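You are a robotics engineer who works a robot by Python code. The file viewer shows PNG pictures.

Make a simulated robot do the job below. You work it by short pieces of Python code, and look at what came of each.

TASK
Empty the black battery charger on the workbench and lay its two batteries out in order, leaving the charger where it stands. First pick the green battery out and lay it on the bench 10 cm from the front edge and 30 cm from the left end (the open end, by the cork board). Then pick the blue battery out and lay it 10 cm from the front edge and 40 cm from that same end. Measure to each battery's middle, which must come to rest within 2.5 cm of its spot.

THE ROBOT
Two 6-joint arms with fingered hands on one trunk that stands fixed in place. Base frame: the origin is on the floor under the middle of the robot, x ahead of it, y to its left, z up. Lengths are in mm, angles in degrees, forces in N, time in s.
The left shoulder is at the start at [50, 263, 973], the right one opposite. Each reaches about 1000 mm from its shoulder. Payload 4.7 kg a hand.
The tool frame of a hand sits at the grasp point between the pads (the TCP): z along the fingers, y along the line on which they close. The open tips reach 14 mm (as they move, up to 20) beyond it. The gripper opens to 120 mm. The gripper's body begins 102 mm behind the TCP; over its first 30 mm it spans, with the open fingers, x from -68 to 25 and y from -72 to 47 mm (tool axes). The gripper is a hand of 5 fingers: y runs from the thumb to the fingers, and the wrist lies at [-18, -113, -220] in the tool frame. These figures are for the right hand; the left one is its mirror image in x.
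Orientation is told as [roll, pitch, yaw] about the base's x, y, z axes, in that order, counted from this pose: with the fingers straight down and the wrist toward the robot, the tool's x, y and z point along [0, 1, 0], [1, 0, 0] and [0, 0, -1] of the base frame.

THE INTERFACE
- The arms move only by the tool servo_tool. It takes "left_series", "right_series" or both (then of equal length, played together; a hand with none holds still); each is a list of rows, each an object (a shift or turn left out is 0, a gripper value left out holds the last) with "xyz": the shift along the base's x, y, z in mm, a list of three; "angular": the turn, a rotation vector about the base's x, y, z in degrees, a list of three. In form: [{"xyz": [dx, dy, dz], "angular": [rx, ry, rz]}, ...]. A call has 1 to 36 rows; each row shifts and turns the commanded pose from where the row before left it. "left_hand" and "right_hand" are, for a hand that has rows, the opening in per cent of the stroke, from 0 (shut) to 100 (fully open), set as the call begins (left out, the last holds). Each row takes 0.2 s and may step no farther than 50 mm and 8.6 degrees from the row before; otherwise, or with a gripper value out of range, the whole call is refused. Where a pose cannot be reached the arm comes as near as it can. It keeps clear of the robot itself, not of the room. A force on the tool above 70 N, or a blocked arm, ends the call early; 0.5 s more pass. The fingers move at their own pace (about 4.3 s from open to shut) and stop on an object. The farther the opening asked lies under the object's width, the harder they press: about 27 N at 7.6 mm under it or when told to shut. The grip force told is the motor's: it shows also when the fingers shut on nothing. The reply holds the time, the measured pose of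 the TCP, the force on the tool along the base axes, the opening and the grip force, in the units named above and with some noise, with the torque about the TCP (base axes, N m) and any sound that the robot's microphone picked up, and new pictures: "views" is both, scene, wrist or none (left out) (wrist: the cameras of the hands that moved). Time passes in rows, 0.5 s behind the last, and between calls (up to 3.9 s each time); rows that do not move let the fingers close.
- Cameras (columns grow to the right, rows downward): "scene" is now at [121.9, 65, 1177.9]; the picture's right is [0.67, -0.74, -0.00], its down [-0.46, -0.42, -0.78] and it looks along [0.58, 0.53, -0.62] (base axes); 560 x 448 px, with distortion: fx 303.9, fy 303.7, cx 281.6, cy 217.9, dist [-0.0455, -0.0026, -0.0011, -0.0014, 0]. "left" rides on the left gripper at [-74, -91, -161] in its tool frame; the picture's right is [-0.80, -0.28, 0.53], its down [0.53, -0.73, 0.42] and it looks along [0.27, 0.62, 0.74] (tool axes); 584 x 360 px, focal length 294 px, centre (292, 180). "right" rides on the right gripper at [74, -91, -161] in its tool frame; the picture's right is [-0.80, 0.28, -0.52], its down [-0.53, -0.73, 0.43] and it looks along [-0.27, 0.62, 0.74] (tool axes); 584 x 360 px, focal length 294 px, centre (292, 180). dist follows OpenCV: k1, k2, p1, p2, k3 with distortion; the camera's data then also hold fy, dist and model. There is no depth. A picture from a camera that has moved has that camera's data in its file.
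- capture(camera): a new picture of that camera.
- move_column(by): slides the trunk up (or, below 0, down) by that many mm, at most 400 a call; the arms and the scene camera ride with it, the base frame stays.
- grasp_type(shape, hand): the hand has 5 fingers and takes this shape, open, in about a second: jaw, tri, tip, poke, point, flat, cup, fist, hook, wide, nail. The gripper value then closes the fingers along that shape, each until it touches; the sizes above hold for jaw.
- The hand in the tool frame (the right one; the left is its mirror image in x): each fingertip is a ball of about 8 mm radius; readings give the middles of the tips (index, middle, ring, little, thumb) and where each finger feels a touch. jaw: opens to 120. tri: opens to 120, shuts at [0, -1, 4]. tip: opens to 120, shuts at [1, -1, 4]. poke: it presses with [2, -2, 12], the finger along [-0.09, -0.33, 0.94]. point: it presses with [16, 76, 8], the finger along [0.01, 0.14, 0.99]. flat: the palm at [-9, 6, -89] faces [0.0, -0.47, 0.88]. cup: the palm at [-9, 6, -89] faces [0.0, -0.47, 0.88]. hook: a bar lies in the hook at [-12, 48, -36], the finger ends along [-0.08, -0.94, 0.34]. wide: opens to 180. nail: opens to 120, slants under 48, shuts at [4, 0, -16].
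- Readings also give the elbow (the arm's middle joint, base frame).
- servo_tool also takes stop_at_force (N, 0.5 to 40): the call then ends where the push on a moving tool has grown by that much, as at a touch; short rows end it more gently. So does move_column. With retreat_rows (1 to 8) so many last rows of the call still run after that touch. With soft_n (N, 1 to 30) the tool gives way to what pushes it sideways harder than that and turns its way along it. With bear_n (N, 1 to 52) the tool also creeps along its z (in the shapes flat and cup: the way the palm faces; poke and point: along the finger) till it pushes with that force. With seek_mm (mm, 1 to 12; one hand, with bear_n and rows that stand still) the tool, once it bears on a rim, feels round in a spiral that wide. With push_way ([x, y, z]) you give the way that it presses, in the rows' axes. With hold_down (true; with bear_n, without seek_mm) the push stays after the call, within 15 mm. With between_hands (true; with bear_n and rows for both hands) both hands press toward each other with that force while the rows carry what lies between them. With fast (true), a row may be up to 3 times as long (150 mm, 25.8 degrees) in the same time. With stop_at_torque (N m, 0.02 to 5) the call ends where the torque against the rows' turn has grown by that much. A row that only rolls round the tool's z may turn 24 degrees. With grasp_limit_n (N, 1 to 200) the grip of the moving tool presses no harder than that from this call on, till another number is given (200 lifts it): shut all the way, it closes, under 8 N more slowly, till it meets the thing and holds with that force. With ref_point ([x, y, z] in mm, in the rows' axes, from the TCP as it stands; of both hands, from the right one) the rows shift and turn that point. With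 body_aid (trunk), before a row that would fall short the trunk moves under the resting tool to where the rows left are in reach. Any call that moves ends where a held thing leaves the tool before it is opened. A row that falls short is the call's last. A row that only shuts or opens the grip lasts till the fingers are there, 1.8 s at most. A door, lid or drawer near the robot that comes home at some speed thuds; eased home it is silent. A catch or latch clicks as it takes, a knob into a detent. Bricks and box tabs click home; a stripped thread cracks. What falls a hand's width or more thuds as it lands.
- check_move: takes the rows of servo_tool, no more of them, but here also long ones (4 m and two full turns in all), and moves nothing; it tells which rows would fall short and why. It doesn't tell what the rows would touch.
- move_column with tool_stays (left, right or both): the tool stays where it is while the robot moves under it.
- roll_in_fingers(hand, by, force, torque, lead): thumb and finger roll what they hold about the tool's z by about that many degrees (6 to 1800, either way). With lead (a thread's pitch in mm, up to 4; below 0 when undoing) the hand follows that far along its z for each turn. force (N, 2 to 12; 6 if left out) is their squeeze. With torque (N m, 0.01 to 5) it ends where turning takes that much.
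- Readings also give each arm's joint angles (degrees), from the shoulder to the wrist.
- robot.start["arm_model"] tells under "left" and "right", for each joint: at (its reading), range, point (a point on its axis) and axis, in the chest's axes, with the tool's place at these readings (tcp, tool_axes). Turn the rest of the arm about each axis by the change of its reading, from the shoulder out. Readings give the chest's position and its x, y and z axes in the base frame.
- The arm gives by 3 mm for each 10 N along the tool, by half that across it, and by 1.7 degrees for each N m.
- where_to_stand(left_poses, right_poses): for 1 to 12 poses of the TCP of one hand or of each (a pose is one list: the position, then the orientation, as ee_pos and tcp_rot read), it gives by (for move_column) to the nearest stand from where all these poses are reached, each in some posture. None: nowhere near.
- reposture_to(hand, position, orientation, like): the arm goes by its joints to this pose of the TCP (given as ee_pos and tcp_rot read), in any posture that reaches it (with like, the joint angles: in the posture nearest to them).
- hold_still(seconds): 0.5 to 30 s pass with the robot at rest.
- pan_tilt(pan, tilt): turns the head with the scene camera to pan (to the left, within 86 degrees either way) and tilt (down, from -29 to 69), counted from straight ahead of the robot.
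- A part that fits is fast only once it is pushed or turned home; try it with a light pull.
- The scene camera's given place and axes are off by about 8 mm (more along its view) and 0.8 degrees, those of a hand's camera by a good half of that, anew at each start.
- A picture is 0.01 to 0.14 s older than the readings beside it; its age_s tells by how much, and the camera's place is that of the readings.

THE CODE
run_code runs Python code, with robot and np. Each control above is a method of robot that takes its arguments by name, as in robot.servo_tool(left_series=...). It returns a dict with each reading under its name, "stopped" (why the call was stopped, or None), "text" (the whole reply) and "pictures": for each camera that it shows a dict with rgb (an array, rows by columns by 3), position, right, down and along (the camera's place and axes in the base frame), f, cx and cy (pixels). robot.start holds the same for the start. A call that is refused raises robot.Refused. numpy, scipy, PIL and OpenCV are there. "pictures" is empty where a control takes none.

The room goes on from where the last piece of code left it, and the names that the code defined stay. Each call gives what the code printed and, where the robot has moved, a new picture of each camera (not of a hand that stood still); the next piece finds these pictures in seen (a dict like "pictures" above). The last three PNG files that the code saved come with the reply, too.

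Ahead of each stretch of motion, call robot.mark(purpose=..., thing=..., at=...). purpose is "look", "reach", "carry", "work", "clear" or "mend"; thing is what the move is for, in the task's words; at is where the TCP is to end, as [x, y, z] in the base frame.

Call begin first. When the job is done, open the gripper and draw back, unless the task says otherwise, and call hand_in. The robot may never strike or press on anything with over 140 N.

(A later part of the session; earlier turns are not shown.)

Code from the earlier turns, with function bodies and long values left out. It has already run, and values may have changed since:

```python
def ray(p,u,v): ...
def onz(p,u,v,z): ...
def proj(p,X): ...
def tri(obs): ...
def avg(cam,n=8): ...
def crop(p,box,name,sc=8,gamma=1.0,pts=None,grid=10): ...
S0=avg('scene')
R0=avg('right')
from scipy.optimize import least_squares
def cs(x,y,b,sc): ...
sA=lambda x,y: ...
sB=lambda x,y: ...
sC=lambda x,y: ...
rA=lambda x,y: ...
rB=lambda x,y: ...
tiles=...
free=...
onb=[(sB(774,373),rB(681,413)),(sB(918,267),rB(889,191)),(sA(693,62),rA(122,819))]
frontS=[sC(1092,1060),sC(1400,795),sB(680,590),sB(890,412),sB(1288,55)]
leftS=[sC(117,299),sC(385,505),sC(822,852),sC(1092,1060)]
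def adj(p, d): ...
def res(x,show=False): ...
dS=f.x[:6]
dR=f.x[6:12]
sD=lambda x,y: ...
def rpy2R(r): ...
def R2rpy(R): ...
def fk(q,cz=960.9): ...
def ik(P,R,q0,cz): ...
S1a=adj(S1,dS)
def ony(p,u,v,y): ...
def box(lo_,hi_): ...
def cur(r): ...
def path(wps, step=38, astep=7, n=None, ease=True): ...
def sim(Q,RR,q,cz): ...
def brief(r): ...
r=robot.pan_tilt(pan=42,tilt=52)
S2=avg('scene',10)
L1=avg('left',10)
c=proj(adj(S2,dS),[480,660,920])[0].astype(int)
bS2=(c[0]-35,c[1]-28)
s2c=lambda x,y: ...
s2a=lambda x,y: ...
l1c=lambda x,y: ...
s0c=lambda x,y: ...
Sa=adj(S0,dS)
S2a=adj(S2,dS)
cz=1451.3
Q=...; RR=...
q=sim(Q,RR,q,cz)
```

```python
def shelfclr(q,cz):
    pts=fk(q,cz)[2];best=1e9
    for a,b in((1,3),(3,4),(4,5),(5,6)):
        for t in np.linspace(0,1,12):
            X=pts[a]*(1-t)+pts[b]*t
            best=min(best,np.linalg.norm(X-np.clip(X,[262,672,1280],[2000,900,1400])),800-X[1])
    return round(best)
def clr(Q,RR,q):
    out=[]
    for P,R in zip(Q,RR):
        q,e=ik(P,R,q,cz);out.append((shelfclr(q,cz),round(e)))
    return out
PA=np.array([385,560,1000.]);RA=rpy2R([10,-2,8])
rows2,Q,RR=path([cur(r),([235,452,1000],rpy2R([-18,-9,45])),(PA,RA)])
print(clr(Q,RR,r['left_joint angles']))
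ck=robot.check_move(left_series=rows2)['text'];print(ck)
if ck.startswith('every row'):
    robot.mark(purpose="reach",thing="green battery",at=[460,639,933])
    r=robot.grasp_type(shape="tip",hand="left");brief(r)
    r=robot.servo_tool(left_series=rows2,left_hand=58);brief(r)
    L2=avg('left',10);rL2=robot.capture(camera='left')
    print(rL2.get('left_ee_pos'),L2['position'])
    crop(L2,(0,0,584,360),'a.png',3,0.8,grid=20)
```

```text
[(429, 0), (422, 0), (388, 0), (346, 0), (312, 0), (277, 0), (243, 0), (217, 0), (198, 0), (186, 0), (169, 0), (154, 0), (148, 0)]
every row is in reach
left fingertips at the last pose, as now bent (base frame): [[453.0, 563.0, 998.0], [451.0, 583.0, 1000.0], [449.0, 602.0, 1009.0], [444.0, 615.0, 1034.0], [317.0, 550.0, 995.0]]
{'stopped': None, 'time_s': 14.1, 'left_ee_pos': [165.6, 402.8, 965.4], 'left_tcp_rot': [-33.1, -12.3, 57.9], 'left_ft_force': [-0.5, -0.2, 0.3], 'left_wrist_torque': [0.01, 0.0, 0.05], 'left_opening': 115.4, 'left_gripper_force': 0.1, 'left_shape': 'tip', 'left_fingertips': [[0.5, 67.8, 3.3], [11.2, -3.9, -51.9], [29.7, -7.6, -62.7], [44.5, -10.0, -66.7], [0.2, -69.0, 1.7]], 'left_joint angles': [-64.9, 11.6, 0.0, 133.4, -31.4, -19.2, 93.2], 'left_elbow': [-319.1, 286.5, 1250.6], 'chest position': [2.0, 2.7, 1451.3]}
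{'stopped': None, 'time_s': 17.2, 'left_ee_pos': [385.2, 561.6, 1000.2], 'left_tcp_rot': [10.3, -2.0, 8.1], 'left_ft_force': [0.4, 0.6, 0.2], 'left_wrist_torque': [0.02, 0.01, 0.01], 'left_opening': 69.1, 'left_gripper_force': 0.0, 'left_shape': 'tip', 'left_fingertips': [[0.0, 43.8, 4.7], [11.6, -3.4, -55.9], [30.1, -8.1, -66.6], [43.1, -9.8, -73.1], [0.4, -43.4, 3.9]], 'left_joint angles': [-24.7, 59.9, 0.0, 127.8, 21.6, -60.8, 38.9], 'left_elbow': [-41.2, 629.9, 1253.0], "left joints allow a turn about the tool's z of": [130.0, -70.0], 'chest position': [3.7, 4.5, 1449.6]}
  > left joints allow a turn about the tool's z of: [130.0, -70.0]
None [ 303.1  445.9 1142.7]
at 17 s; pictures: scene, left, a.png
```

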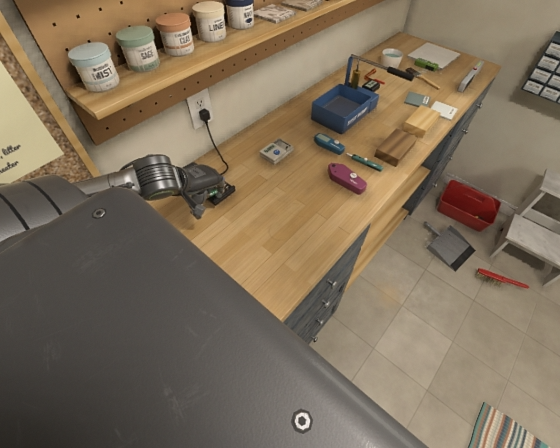

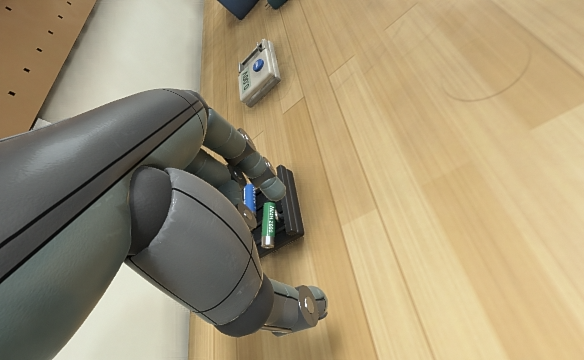

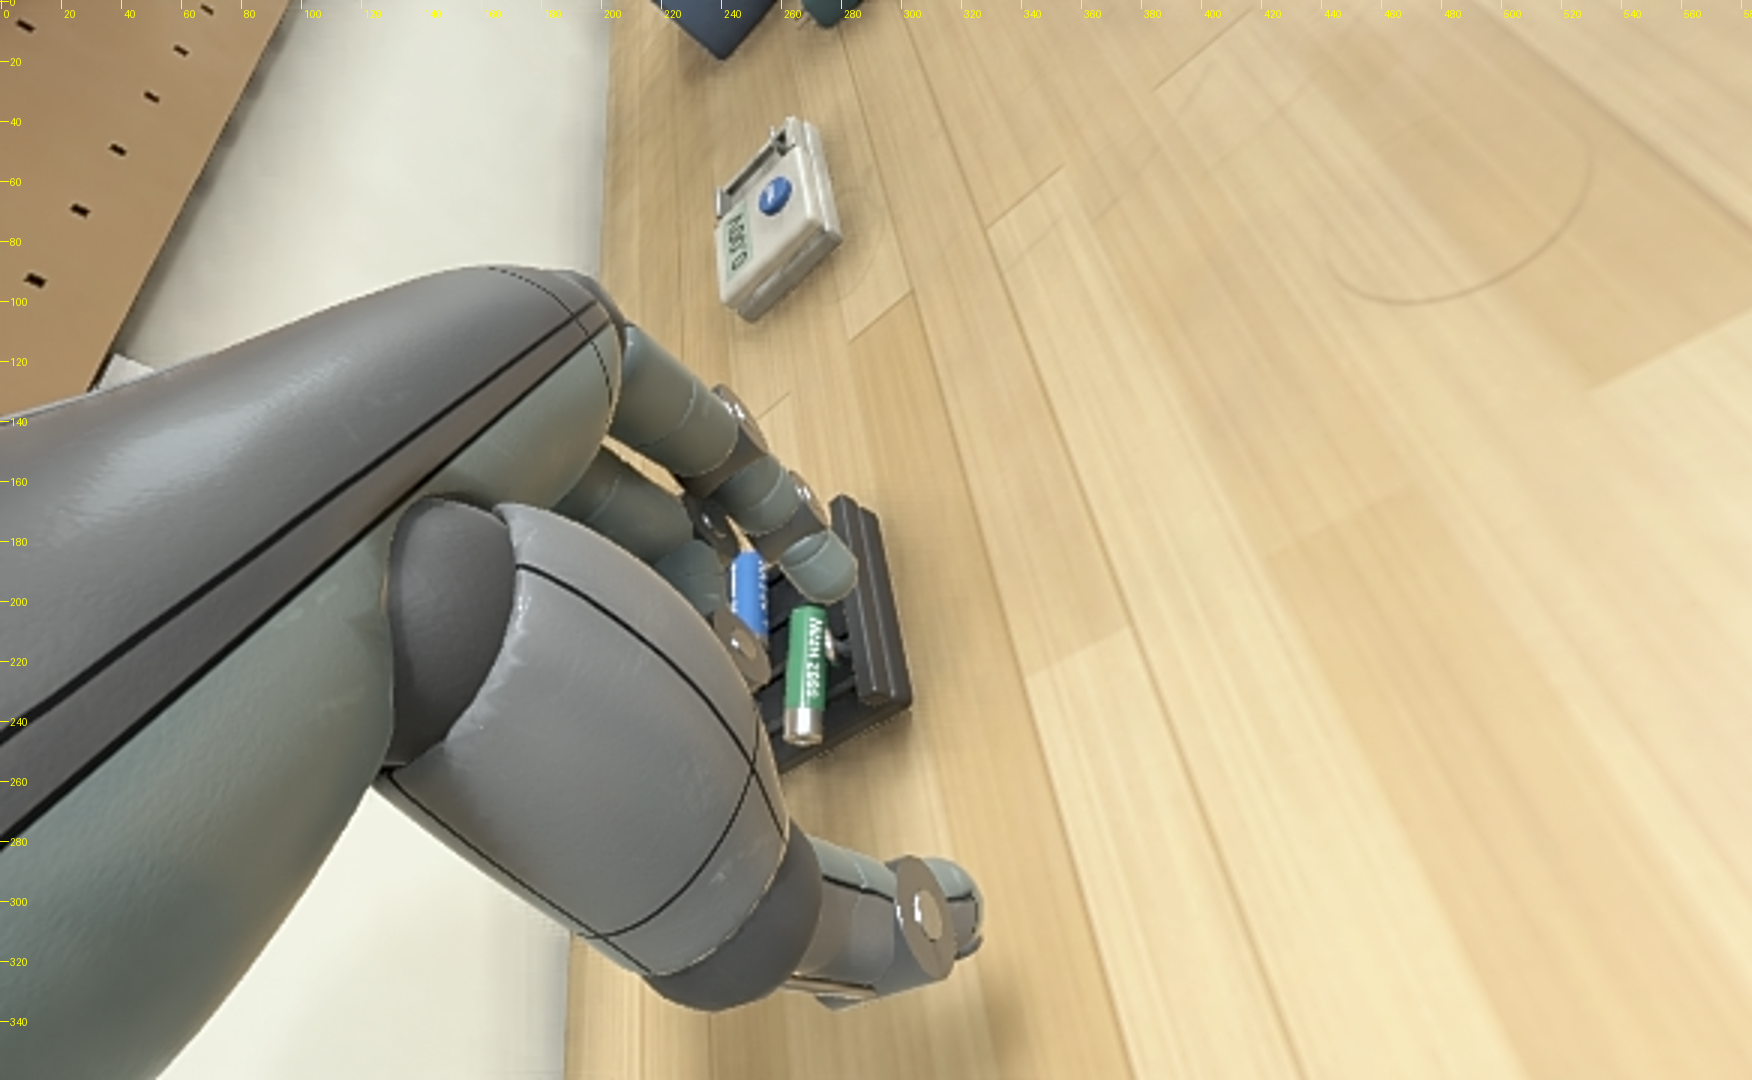

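```python
rL2=r
l1a=lambda x,y:cs(x,y,(340,0),6); l1b=lambda x,y:cs(x,y,(240,80),4); f3=lambda x,y:cs(x,y,(0,0),3)
V={'S0':S0,'S2':S2,'R0':R0,'L1':L1,'L2':L2}
F={}
def add(n,kind,**o): F.setdefault(n,[kind,{}])[1].update(o)
for k,(a,b) in enumerate(free): add(f'f{k}','free',S0=a,R0=b)
for k,(a,b) in enumerate(onb): add(f'o{k}','bench',S0=a,R0=b)
for ij,a,b in tiles: add(ij,'tile',S0=a,R0=b)
for ij,p in [((2,0),(1278,811)),((1,0),(1208,915)),((0,0),(1118,1048)),((2,-1),(1421,901)),((1,-1),(1358,1022)),((0,-1),(1283,1175)),((2,-2),(1577,1001)),((1,-2),(1526,1140))]: add(ij,'tile',S2=f3(*p))
for k,p in [(0,(1425,750)),(1,(1366,814)),(2,(1127,450)),(3,(1191,478)),(7,(1289,511)),(9,(1060,525)),(10,(1097,479)),(11,(1010,426))]: add(f'f{k}','free',S2=f3(*p))
add('f9','free',L1=l1a(1228,322));add('f10','free',L1=l1a(1204,277));add('f11','free',L1=l1a(822,213));add('f2','free',L1=l1a(1273,205))
add('J1','bench',S0=sC(1060,483),L1=l1b(744,281),L2=f3(1588,391),S2=f3(788,737))
add('J2','bench',S0=sC(1143,528),L1=l1b(876,324),S2=f3(812,757))
add('J3','bench',S0=sC(1238,578),L1=l1b(1040,378),S2=f3(856,793))
add('J4','bench',S0=sC(826,373),L1=l1b(415,173),L2=f3(1130,626))
add('J5','bench',S0=sC(775,346),L1=l1b(337,146),L2=f3(1024,679))
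add('J6','bench',S0=sC(1120,203),L1=l1a(265,471),L2=f3(914,290))
add('J7','bench',S0=sC(1185,230),L1=l1a(387,498),L2=f3(988,230))
add('J8','bench',L1=l1a(518,526),L2=f3(1064,165))
add('E1','bench',S0=sC(725,778),L1=l1b(622,658));add('E2','bench',S0=sC(820,850),L1=l1b(815,762))
add('tb','free',S0=sC(1185,71),L1=l1a(292,284),L2=f3(773,195),S2=f3(829,456))
add('tc','bench',S0=sC(1166,146),L1=l1a(280,394),L2=f3(843,240),S2=f3(825,493))
add('pb','bench',S0=sB(60,187),L1=l1a(451,200),L2=f3(722,60),S2=f3(934,357))
add('FL','bench',S0=s0c(570,668),S2=s2c(603,742),L1=l1c(710,673),L2=f3(912,705))
for n,a,b,cc in [('FR',(1082,478),(920,503),(1125,455)),('g-',(365,445),(450,595),(470,442)),('g+',(715,368),(675,490),(790,340)),('b-',(535,305),(540,420),(560,283)),('b+',(835,240),(735,307),(810,203))]:
    add(n,'free',S0=s0c(*a),S2=s2c(*b),L1=l1c(*cc))
add('g-','free',L2=f3(803,735));add('g+','free',L2=f3(809,613))
LINES=[('S0',0,a) for a in frontS]+[('S0',1,a) for a in leftS]+[('S2',0,f3(1501,201)),('L1',1,l1b(117,384)),('L1',1,l1b(1370,1058))]
def bundle(verbose=True):
    names=list(V)
    def cams(x):
        return {n:adj(V[n],x[{'S':0,'R':6,'L':12}[n[0]]:][:6]+x[25+6*i:31+6*i]) for i,n in enumerate(names)}
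    def res(x,out=None):
        C=cams(x);bx,by,bz,byaw,tx,ty,ts=x[18:25]
        ex=np.array([np.cos(np.radians(byaw)),np.sin(np.radians(byaw)),0]);ey=np.array([-ex[1],ex[0],0])
        r=list(x[:18]/[5,5,8,.6,.6,.6,3,3,4,.35,.35,.35,3,3,4,.35,.35,.35])+list(x[25:]/np.tile([.6,.6,.6,.1,.1,.1],len(names)))
        for n,(kind,o) in F.items():
            rs={v:ray(C[v],*o[v]) for v in o}
            if kind=='tile': X=np.array([tx,ty,0])+ts*(n[0]*ex+n[1]*ey)
            else:
                X=None
                for it in range(2):
                    A=np.zeros((3,3));b=np.zeros(3)
                    for oo,d in rs.values():
                        M=(np.eye(3)-np.outer(d,d))/(1 if X is None else np.sum((X-oo)**2)/1e5);A+=M;b+=M@oo
                    if kind=='bench': A[2,2]+=1e3;b[2]+=1e3*bz
                    X=np.linalg.solve(A,b)
            e={v:proj(C[v],X)[0]-o[v] for v in o}
            for v in e: r+=list(e[v]/.6)
            if out is not None: out[n]=(X,{v:e[v].round(1).tolist() for v in e})
        B=np.array([bx,by,bz])
        for v,k,a in LINES:
            o,d=ray(C[v],*a);n=np.cross(B-o,(ex,ey)[k]);n/=np.linalg.norm(n);r.append(d@n*300/.8)
        return np.array(r)
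    x0=np.r_[dS,dR,np.zeros(6),264,216,905,0,741,-51,308,np.zeros(6*len(names))]
    f=least_squares(res,x0,loss='soft_l1',f_scale=2,max_nfev=25);out={};res(f.x,out)
    print(f.x[:25].round(2));print(np.sqrt(np.diag(np.linalg.inv(f.jac.T@f.jac)))[:25].round(2));print(f.x[25:].reshape(-1,6).round(2))
    if verbose:
        for n,(X,e) in out.items():
            if str(n)[0] in 'gbFc' or max(np.abs(list(e.values())).ravel())>1.2: print(n,X.round(1),e)
    return f.x,cams(f.x),out
X_,C,OUT=bundle()
def tips(r):
    P,R=cur(r);return np.array(r['left_fingertips'])[[0,4]]@R.T+P
crop(L2,(230,155,340,330),'a.png',8,0.6,pts=proj(C['L2'],list(tips(r))+[OUT['g-'][0],OUT['g+'][0]]))
```

```text
[  1.24   3.09  -4.95  -0.53   0.63   0.53  -3.23  -1.    -2.21  -0.22  -0.32   0.15   1.53  -0.53  -1.74  -0.58   0.15  -0.01 259.63 220.53 902.3   -0.02
 731.45 -44.09 306.34]
[1.98 1.73 3.33 0.13 0.16 0.18 2.51 2.1  2.31 0.18 0.17 0.2  1.47 1.39 2.82 0.14 0.16 0.18 1.91 2.06 2.08 0.2  3.1  3.55 1.1 ]
[[ 0.13  0.02  0.1  -0.02 -0.01 -0.01]
 [-0.11  0.02 -0.13  0.    0.03  0.03]
 [-0.11 -0.04 -0.05 -0.02 -0.02  0.01]
 [ 0.06  0.04  0.19 -0.02 -0.01  0.  ]
 [ 0.   -0.06 -0.23 -0.01  0.02 -0.  ]]
J2 [425.7 363.6 902.3] {'S0': [-0.3, -0.5], 'L1': [-0.8, -0.2], 'S2': [1.6, 1.3]}
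J3 [424.3 317.9 902.3] {'S0': [0.9, 0.2], 'L1': [-0.2, 0.7], 'S2': [-1.3, -1.0]}
FL [437.5 618.7 902.3] {'S0': [0.3, 0.6], 'S2': [-0.0, 0.1], 'L1': [-0.2, 0.5], 'L2': [-0.2, -0.2]}
FR [523.5 617.3 903.2] {'S0': [0.1, 0.2], 'S2': [0.1, 0.2], 'L1': [-0.1, -0.3]}
g- [433.  651.4 926.9] {'S0': [0.4, 0.2], 'S2': [0.4, -0.1], 'L1': [0.4, -0.1], 'L2': [-0.2, 0.4]}
g+ [479.7 639.8 927.2] {'S0': [-0.3, -0.0], 'S2': [-0.2, 0.0], 'L1': [-0.3, 0.1], 'L2': [0.1, -0.3]}
b- [473.9 673.  929.9] {'S0': [-0.1, -0.0], 'S2': [-0.1, -0.1], 'L1': [0.1, 0.1]}
b+ [523.5 670.6 926.4] {'S0': [-0.1, -0.2], 'S2': [-0.2, -0.1], 'L1': [0.2, 0.2]}
at 17 s; pictures: a.png
```

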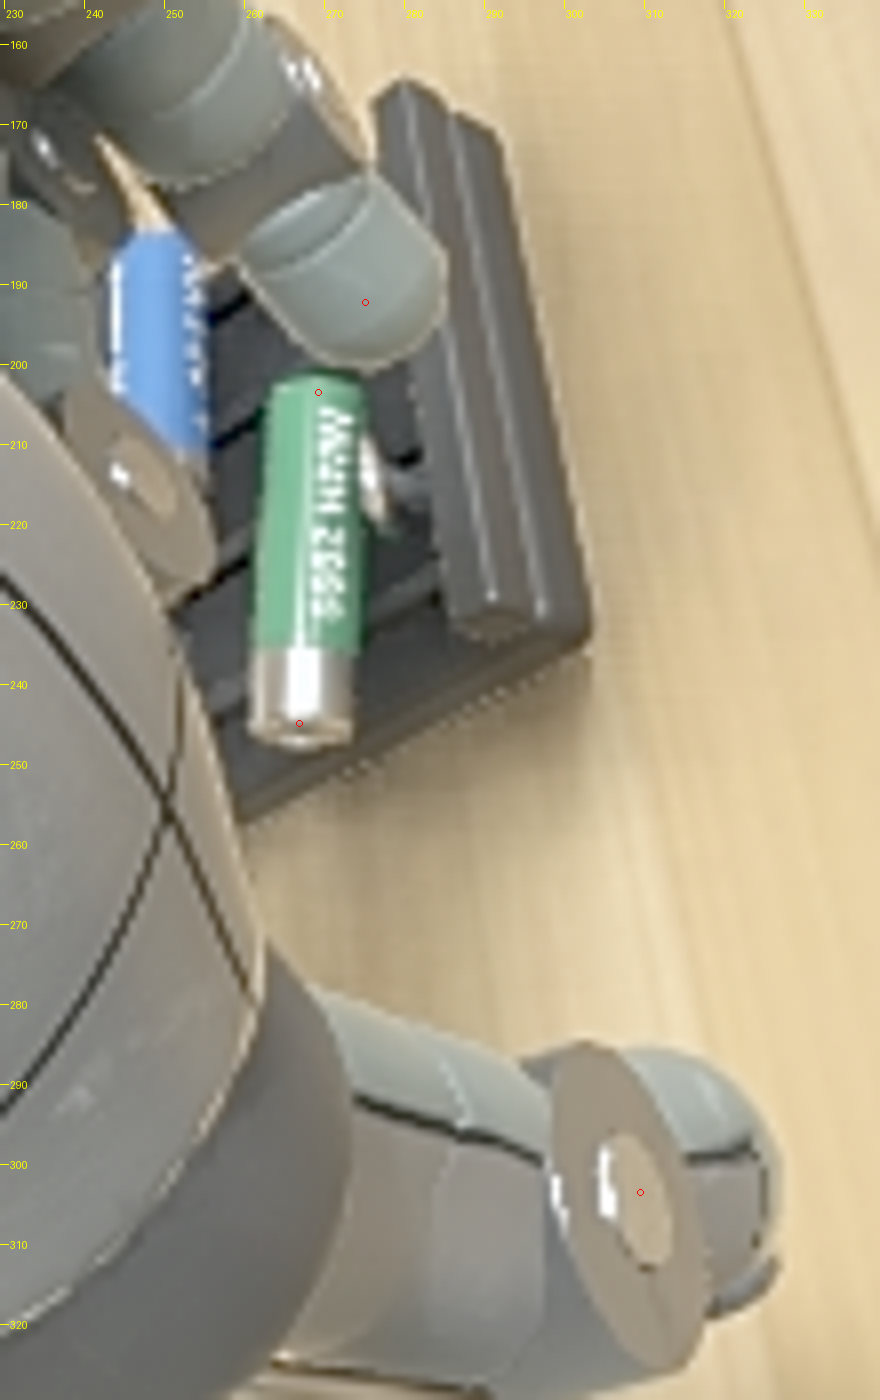

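```python
G=(OUT['g-'][0]+OUT['g+'][0])/2
RG=rpy2R([20,0,-14]);PG=G-4.3*RG[:,2]
PH=PG+np.array([0,0,32])
rows,Q,RR=path([cur(r),(PH,RG)],step=32,astep=6)
print(PH,clr(Q,RR,r['left_joint angles']))
robot.mark(purpose="reach",thing="green battery",at=PG.round().tolist())
r=robot.servo_tool(left_series=rows);brief(r)
L3=avg('left',10);rL3=r;S3=avg('scene',6)
dL=X_[12:18];L3a=adj(L3,dL)
crop(L3,(240,160,390,330),'a.png',8,0.6,pts=proj(L3a,list(tips(r))+[OUT[k][0] for k in('g-','g+','b-','b+','FL','FR')]))
crop(L3,(0,0,584,360),'b.png',3,0.9,grid=20)
```

```text
[456.02743259 644.16703266 963.12044831] [(147, 0), (143, 0), (133, 0), (123, 0), (114, 0), (108, 0), (106, 0), (105, 0)]
{'stopped': None, 'time_s': 19.1, 'left_ee_pos': [456.5, 643.4, 963.3], 'left_tcp_rot': [19.5, 0.1, -14.0], 'left_ft_force': [0.0, 1.0, 1.0], 'left_wrist_torque': [-0.01, 0.02, 0.05], 'left_opening': 69.1, 'left_gripper_force': 0.0, 'left_shape': 'tip', 'left_fingertips': [[0.0, 43.8, 4.7], [11.6, -3.4, -55.9], [30.1, -8.1, -66.6], [43.1, -9.8, -73.1], [0.4, -43.4, 3.9]], 'left_joint angles': [-16.0, 59.3, 0.0, 105.6, 39.5, -44.4, -3.5], 'left_elbow': [8.3, 634.6, 1238.1], "left joints allow a turn about the tool's z of": [110.0, -130.0], 'chest position': [4.2, 4.8, 1449.6]}
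  > left joints allow a turn about the tool's z of: [110.0, -130.0]
at 19 s; pictures: scene, left, a.png, b.png
```

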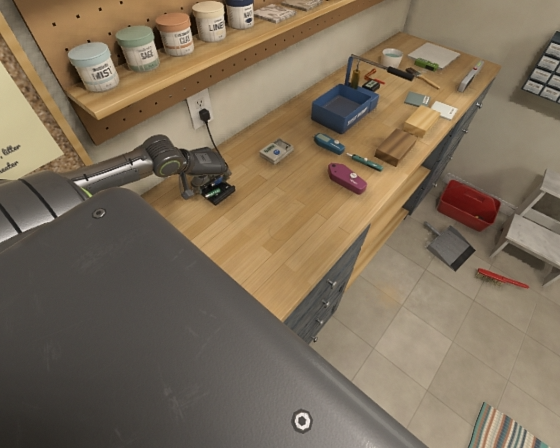

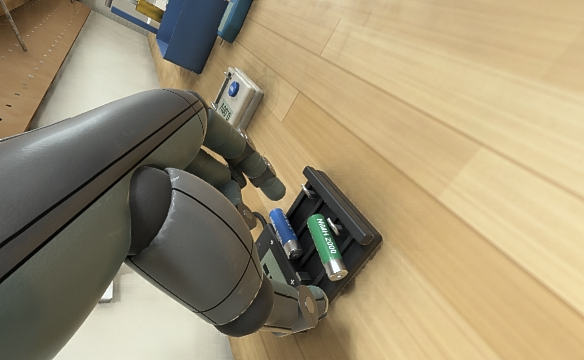

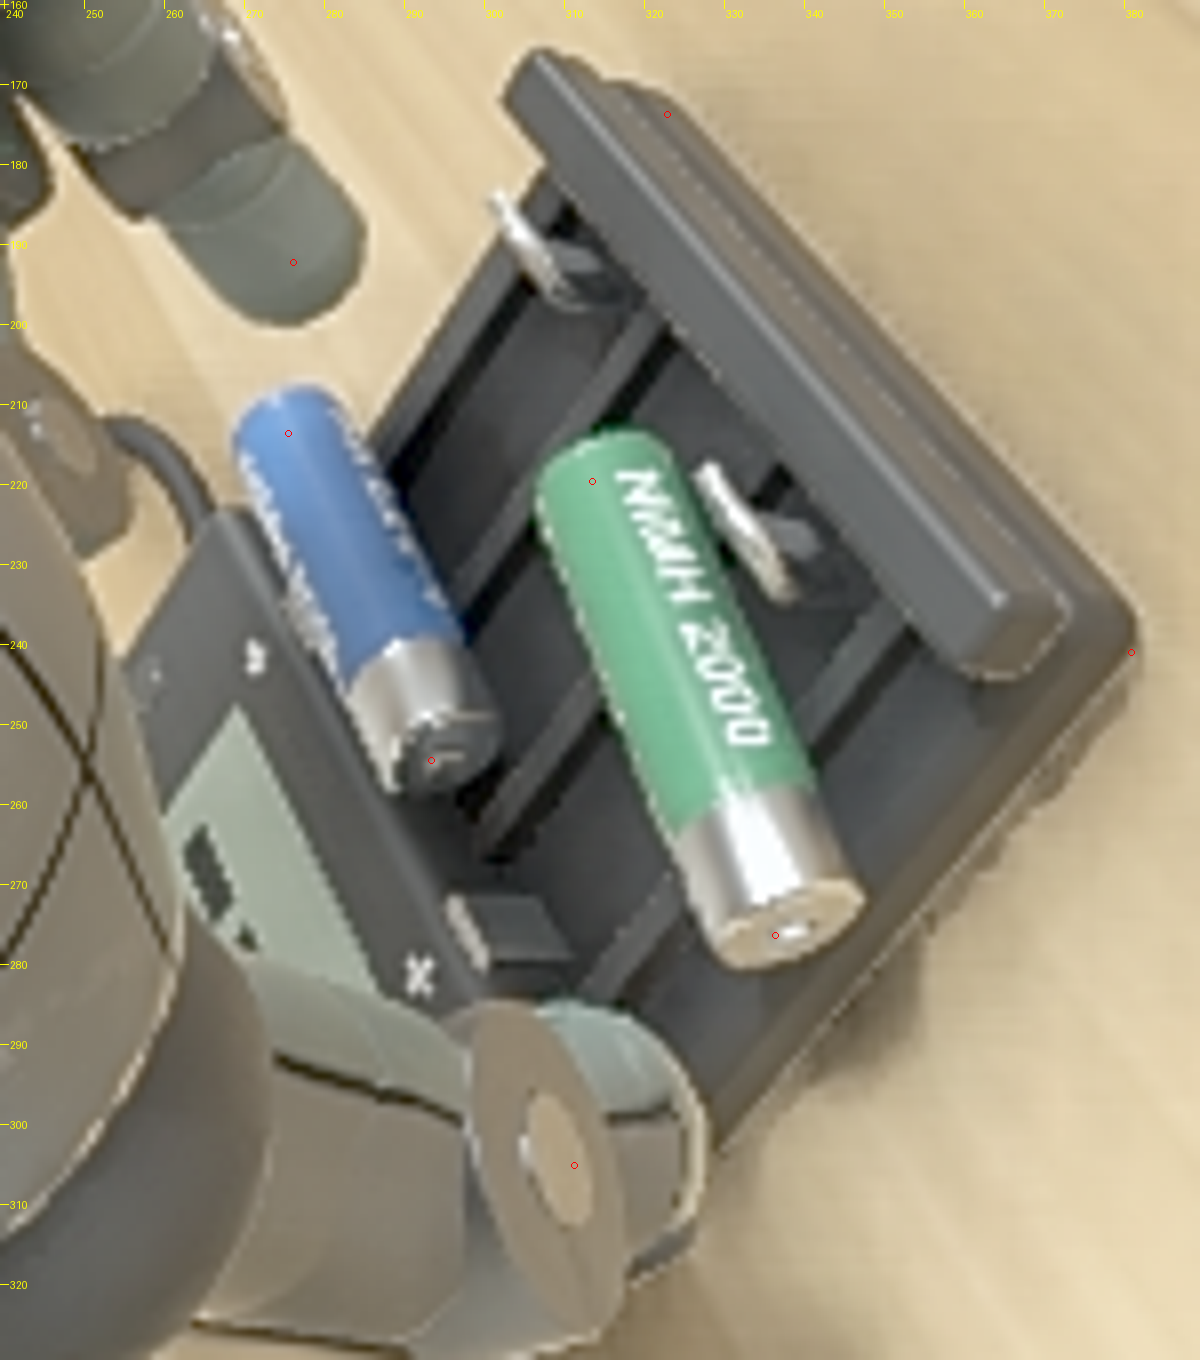

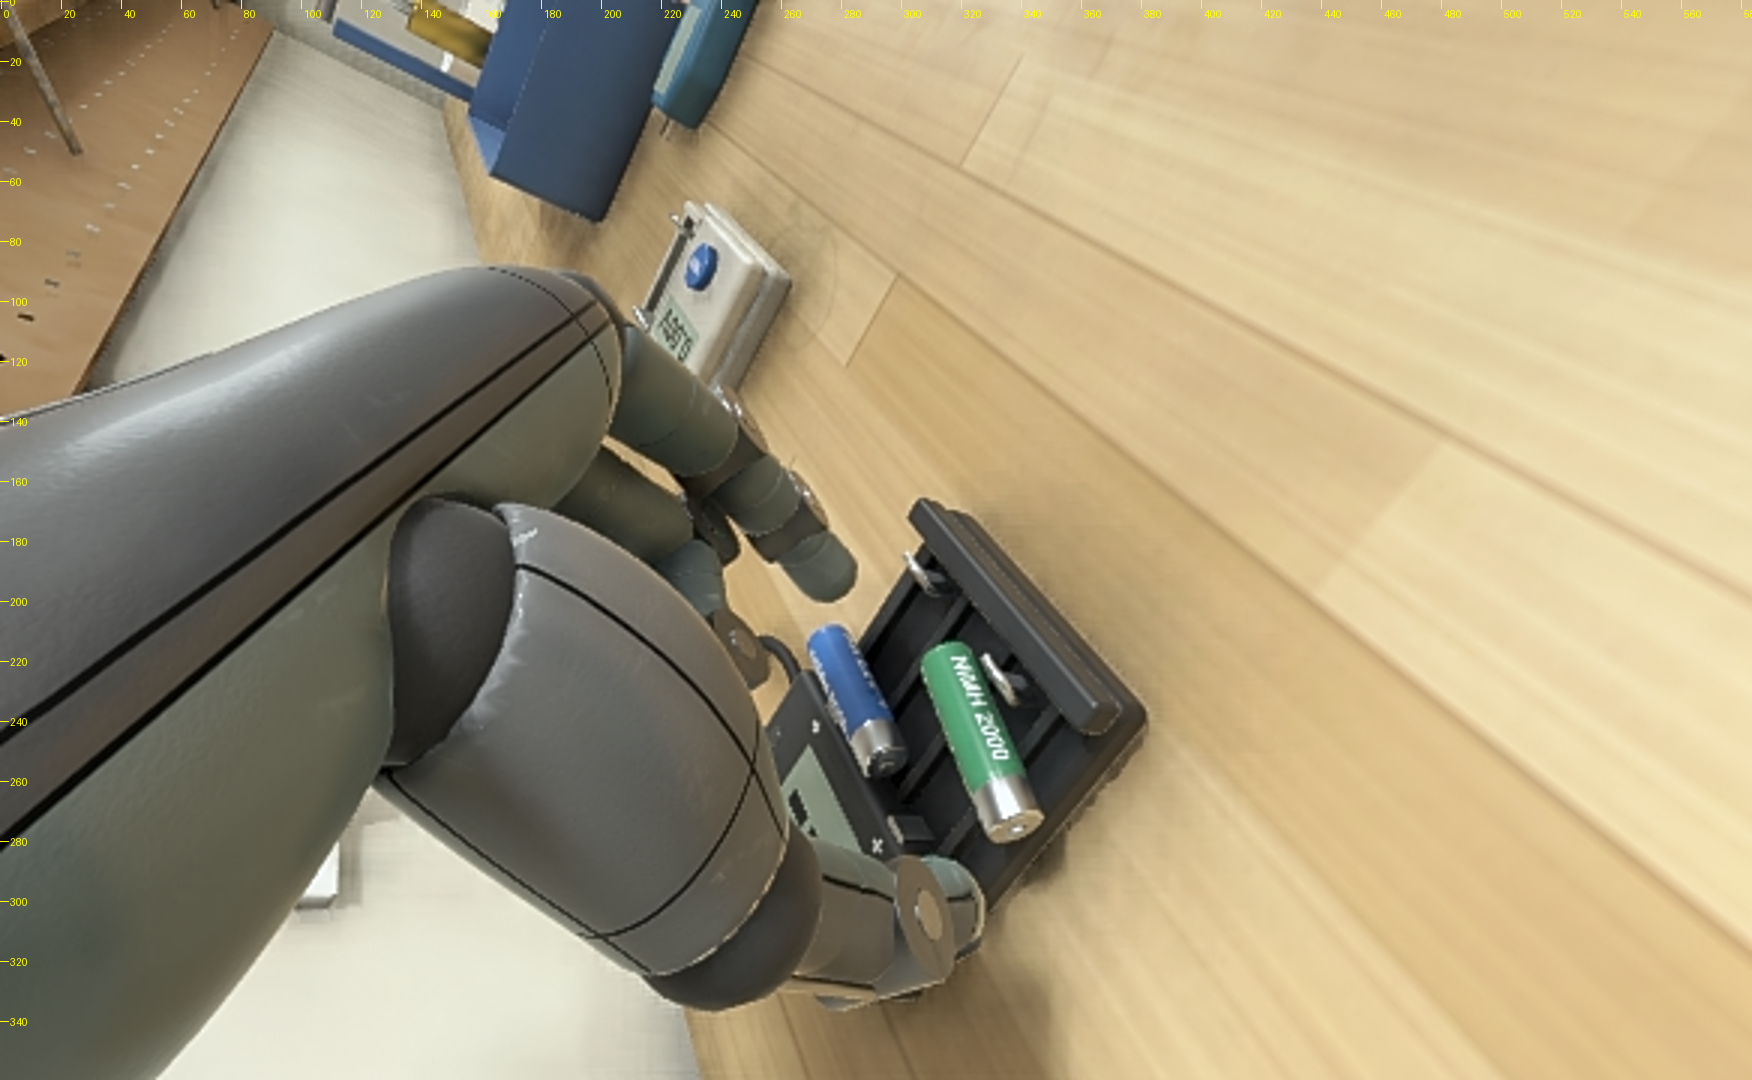

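```python
V['L3']=L3;l3=lambda x,y:cs(x,y,(240,160),8)
add('g-','free',L3=l3(790,925));add('g+','free',L3=l3(602,474));add('b-','free',L3=l3(446,752));add('b+','free',L3=l3(287,424))
add('FL','bench',L3=l3(1143,640));add('J4','bench',L3=f3(1444,436));add('J5','bench',L3=f3(1314,592));add('J6','bench',L3=f3(899,271));add('J7','bench',L3=f3(962,165));add('J8','bench',L3=f3(1023,55))
add('tb','free',L3=f3(699,267));add('tc','bench',L3=f3(792,284));add('pb','bench',L3=f3(601,222))
l2=lambda x,y:cs(x,y,(230,155),8)
add('g-','free',L2=l2(301,726));add('g+','free',L2=l2(318,394))
add('cw','free',L3=l3(999,599),L2=l2(492,607),L1=l1c(703,515))
add('J9','bench',L3=f3(847,366),L2=f3(849,342),L1=l1a(150,451))
X_,C,OUT=bundle()
def cyl(a,b,rad=7.1,n=14):
    a=np.array(a);b=np.array(b);d=(b-a)/np.linalg.norm(b-a);u=np.cross(d,[0,0,1]);u/=np.linalg.norm(u);w=np.cross(d,u)
    return [e+rad*(np.cos(t)*u+np.sin(t)*w) for e in(a,b) for t in np.linspace(0,2*np.pi,n,endpoint=False)]
crop(L3,(240,160,390,330),'a.png',8,0.6,pts=proj(C['L3'],list(tips(r))+cyl(OUT['g-'][0],OUT['g+'][0])+cyl(OUT['b-'][0],OUT['b+'][0])))
for k in 'gb':
    a,b=OUT[k+'-'][0],OUT[k+'+'][0];print(k,(a+b)/2,np.linalg.norm(b-a),np.degrees(np.arctan2(*(b-a)[[1,0]])))
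zr=OUT['g+'][0][2]-7.1
print('ribs',[onz(C['L3'],*l3(*p),zr).round(1) for p in [(880,610),(590,990),(490,835),(645,310),(455,590),(545,190)]])
print('contacts',[onz(C['L3'],*l3(*p),zr+10).round(1) for p in [(495,197),(550,280),(705,468),(775,570),(455,900),(485,960)]])
```

```text
[  1.72   3.37  -6.91  -0.57   0.63   0.49  -2.43  -0.56  -2.57  -0.23  -0.29   0.1    1.89   0.08  -2.96  -0.52   0.19  -0.01 258.89 219.16 902.66  -0.
 730.95 -46.36 306.63]
[1.91 1.62 3.22 0.13 0.15 0.17 2.31 2.05 2.31 0.18 0.17 0.19 1.18 1.11 2.68 0.13 0.13 0.17 1.85 1.8  1.97 0.19 2.96 3.1  1.08]
[[ 0.14 -0.01  0.1  -0.01 -0.01 -0.01]
 [-0.12  0.05 -0.13 -0.    0.03  0.02]
 [-0.09 -0.02 -0.05 -0.02 -0.02  0.01]
 [ 0.04  0.12  0.26 -0.06 -0.02  0.  ]
 [ 0.15 -0.41  0.08 -0.02  0.03 -0.07]
 [-0.12  0.28 -0.42  0.04  0.01  0.07]]
J2 [425.  362.4 902.7] {'S0': [-0.3, -0.4], 'L1': [-0.8, -0.2], 'S2': [1.6, 1.2]}
J3 [423.7 316.7 902.7] {'S0': [0.9, 0.2], 'L1': [-0.2, 0.7], 'S2': [-1.3, -1.1]}
J4 [425.3 530.1 902.7] {'S0': [1.5, -0.1], 'L1': [0.3, -0.1], 'L2': [-0.4, -0.1], 'L3': [0.6, 0.6]}
FL [436.2 617.1 902.7] {'S0': [0.3, 0.7], 'S2': [0.0, 0.2], 'L1': [-0.3, 0.7], 'L2': [0.1, 0.2], 'L3': [-0.4, -0.2]}
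FR [522.2 615.6 903.9] {'S0': [0.1, 0.2], 'S2': [0.1, 0.2], 'L1': [-0.1, -0.2]}
g- [430.8 648.9 928.1] {'S0': [0.1, 0.2], 'S2': [0.2, 0.1], 'L1': [0.2, -0.1], 'L2': [0.0, 0.4], 'L3': [-0.1, -0.1]}
g+ [478.3 638.2 927.7] {'S0': [-0.4, 0.1], 'S2': [-0.2, 0.1], 'L1': [-0.4, 0.3], 'L2': [0.2, 0.1], 'L3': [-0.2, -0.4]}
b- [471.2 670.1 930.9] {'S0': [-0.4, 0.1], 'S2': [-0.2, 0.2], 'L1': [0.0, 0.2], 'L3': [-0.1, -0.2]}
b+ [522.9 669.5 926.9] {'S0': [0.0, -0.3], 'S2': [-0.2, -0.3], 'L1': [0.1, 0.1], 'L3': [0.1, -0.0]}
cw [435.5 615.3 925.3] {'L3': [0.4, 0.6], 'L2': [-0.1, -0.7], 'L1': [0.4, -0.3]}
g [454.55580507 643.54683104 927.89756084] 48.71228998858343 -12.714363878726347
b [497.07350551 669.80235086 928.93577763] 51.83533861776164 -0.6606990288147694
ribs [array([447.7, 626.9, 920.6]), array([447.6, 677.4, 920.6]), array([468.5, 678.7, 920.6]), array([492. , 626.6, 920.6]), array([492. , 666.1, 920.6]), array([514.5, 627. , 920.6])]
contacts [array([509.9, 627.3, 930.6]), array([496.1, 628.1, 930.6]), array([465.4, 627. , 930.6]), array([452.2, 627.7, 930.6]), array([459.5, 678.6, 930.6]), array([452.3, 678.8, 930.6])]
at 19 s; pictures: a.png
```

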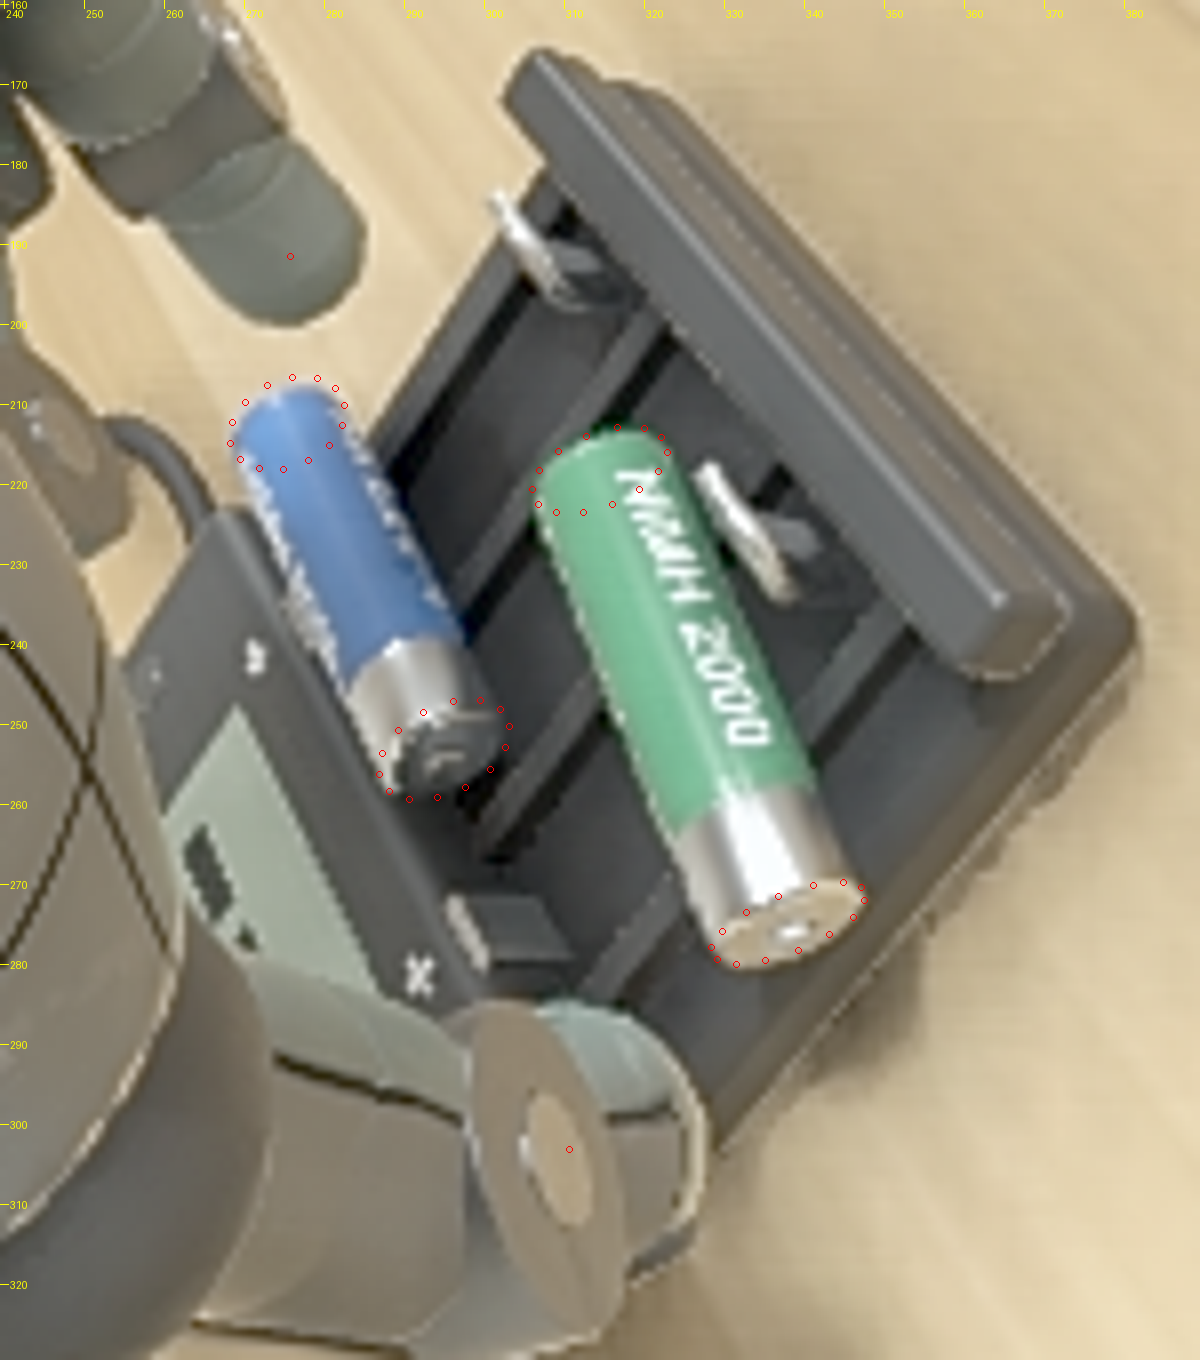

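```python
G=np.array([454.2,644.2,927.8]);RG=rpy2R([19,0,-12.7]);PG=G-4.3*RG[:,2]
rows,Q,RR=path([cur(r),(PG+[0,0,14],RG),(PG,RG)],step=5,n=8)
robot.mark(purpose="reach",thing="green battery",at=PG.round().tolist())
r=robot.servo_tool(left_series=rows,left_hand=49.5,stop_at_force=3);brief(r)
print(PG,tips(r))
L4=avg('left',8);rL4=r
dL=X_[12:18];La=adj(L4,dL)
crop(L4,(230,160,380,330),'a.png',8,0.6,pts=proj(La,list(tips(r))+cyl(OUT['g-'][0],OUT['g+'][0])))
```

```text
{'stopped': "stopped in row 8 (left hand): the force on the tool changed by as much as was asked; the commanded pose now lies on the row's line, as far along as the tool got", 'time_s': 21.5, 'left_ee_pos': [455.1, 642.9, 932.9], 'left_tcp_rot': [19.5, 0.1, -12.9], 'left_ft_force': [-0.3, 0.1, 0.5], 'left_wrist_torque': [0.0, -0.02, 0.02], 'left_opening': 60.2, 'left_gripper_force': 0.1, 'left_shape': 'tip', 'left_fingertips': [[0.0, 38.2, 5.2], [10.7, -4.4, -56.9], [29.6, -8.6, -64.6], [43.1, -9.8, -73.1], [0.3, -39.4, 2.9]], 'left_joint angles': [-15.5, 55.2, 0.0, 102.7, 37.3, -43.7, -5.6], 'left_elbow': [4.2, 616.3, 1212.8], "left joints allow a turn about the tool's z of": [120.0, -130.0], 'chest position': [4.9, 4.3, 1451.1]}
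  > left joints allow a turn about the tool's z of: [120.0, -130.0]
  > stopped in row 8 (left hand): the force on the tool changed by as much as was asked; the commanded pose now lies on the row's line, as far along as the tool got
[453.89222783 642.83430718 931.86572988] [[492.71499827 636.06575475 927.93160017]
 [416.96923556 652.91633013 930.33525168]]
at 21 s; pictures: scene, left, a.png
```

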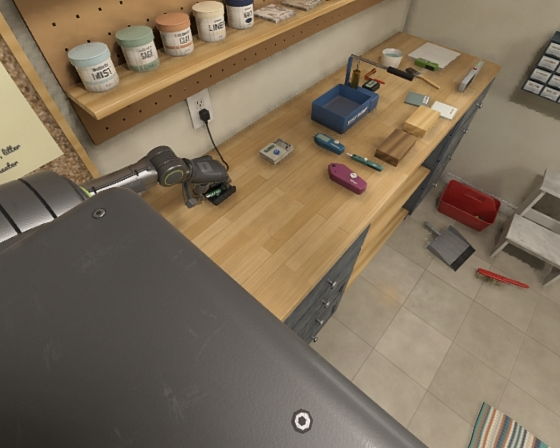

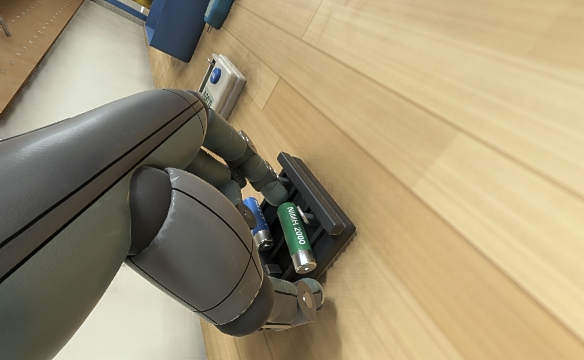

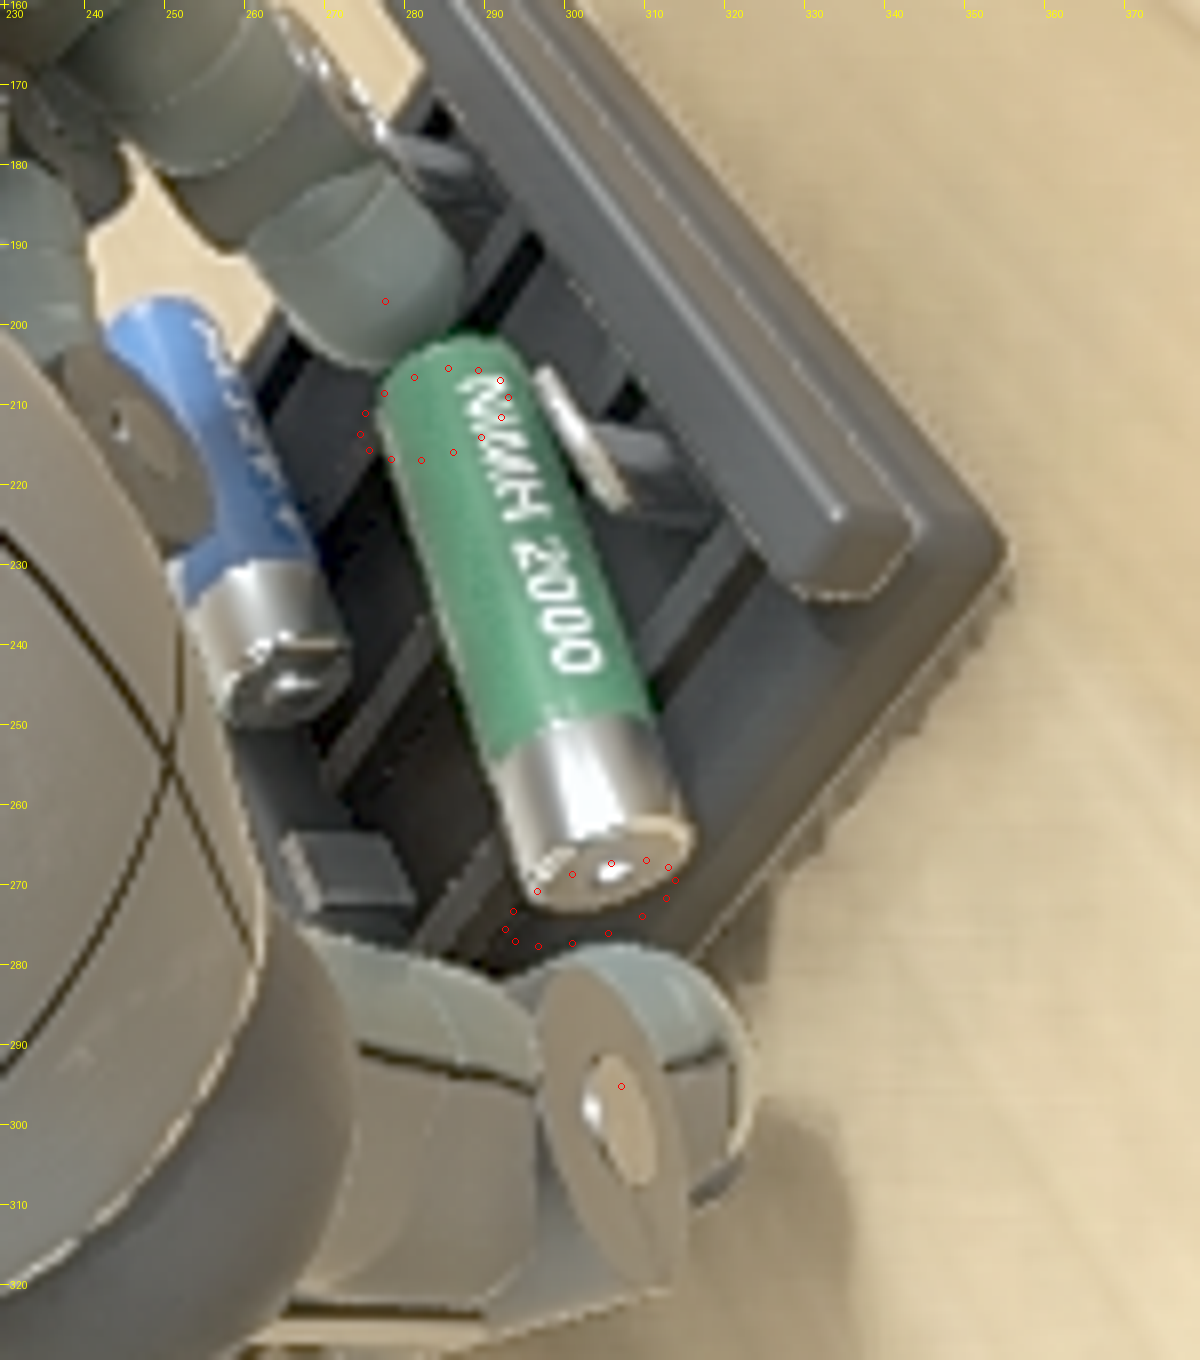

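```python
ks=['J4','J5','J6','J7','J8','J9','tb','tc','pb','FL','cw','b-']
crop(L4,(0,0,584,360),'b.png',3,0.9,grid=20,pts=proj(La,[OUT[k][0] for k in ks]))
for i in range(4):
    p=robot.capture(camera='left');print(p['pictures']['left']['position'],p['pictures']['left']['along'],p['pictures']['left']['age_s'])
print(p.keys(),L4['position'])
P,R=cur(r);print((L4['position']-P)@R)
P,R=cur(rL3);print((L3['position']-P)@R)
L4b=avg('left',8);Lb=adj(L4b,dL)
crop(L4b,(230,160,380,330),'a.png',8,0.6,pts=proj(Lb,list(tips(r))+cyl(OUT['g-'][0],OUT['g+'][0])+[OUT[k][0] for k in ks]))
```

```text
[ 337.8  542.  1060.8] [ 0.7157  0.3465 -0.6063] 0.051
[ 337.8  542.  1060.8] [ 0.7157  0.3465 -0.6063] 0.051
[ 337.8  542.  1060.8] [ 0.7157  0.3465 -0.6063] 0.051
[ 337.8  542.  1060.8] [ 0.7157  0.3465 -0.6063] 0.051
dict_keys(['stopped', 'text', 'taken', 'pictures']) [ 337.8  542.  1060.8]
[ -74.75683606  -92.03663903 -161.98513061]
[ -74.91060462  -90.42606437 -160.8756296 ]
at 21 s; pictures: b.png, a.png
```

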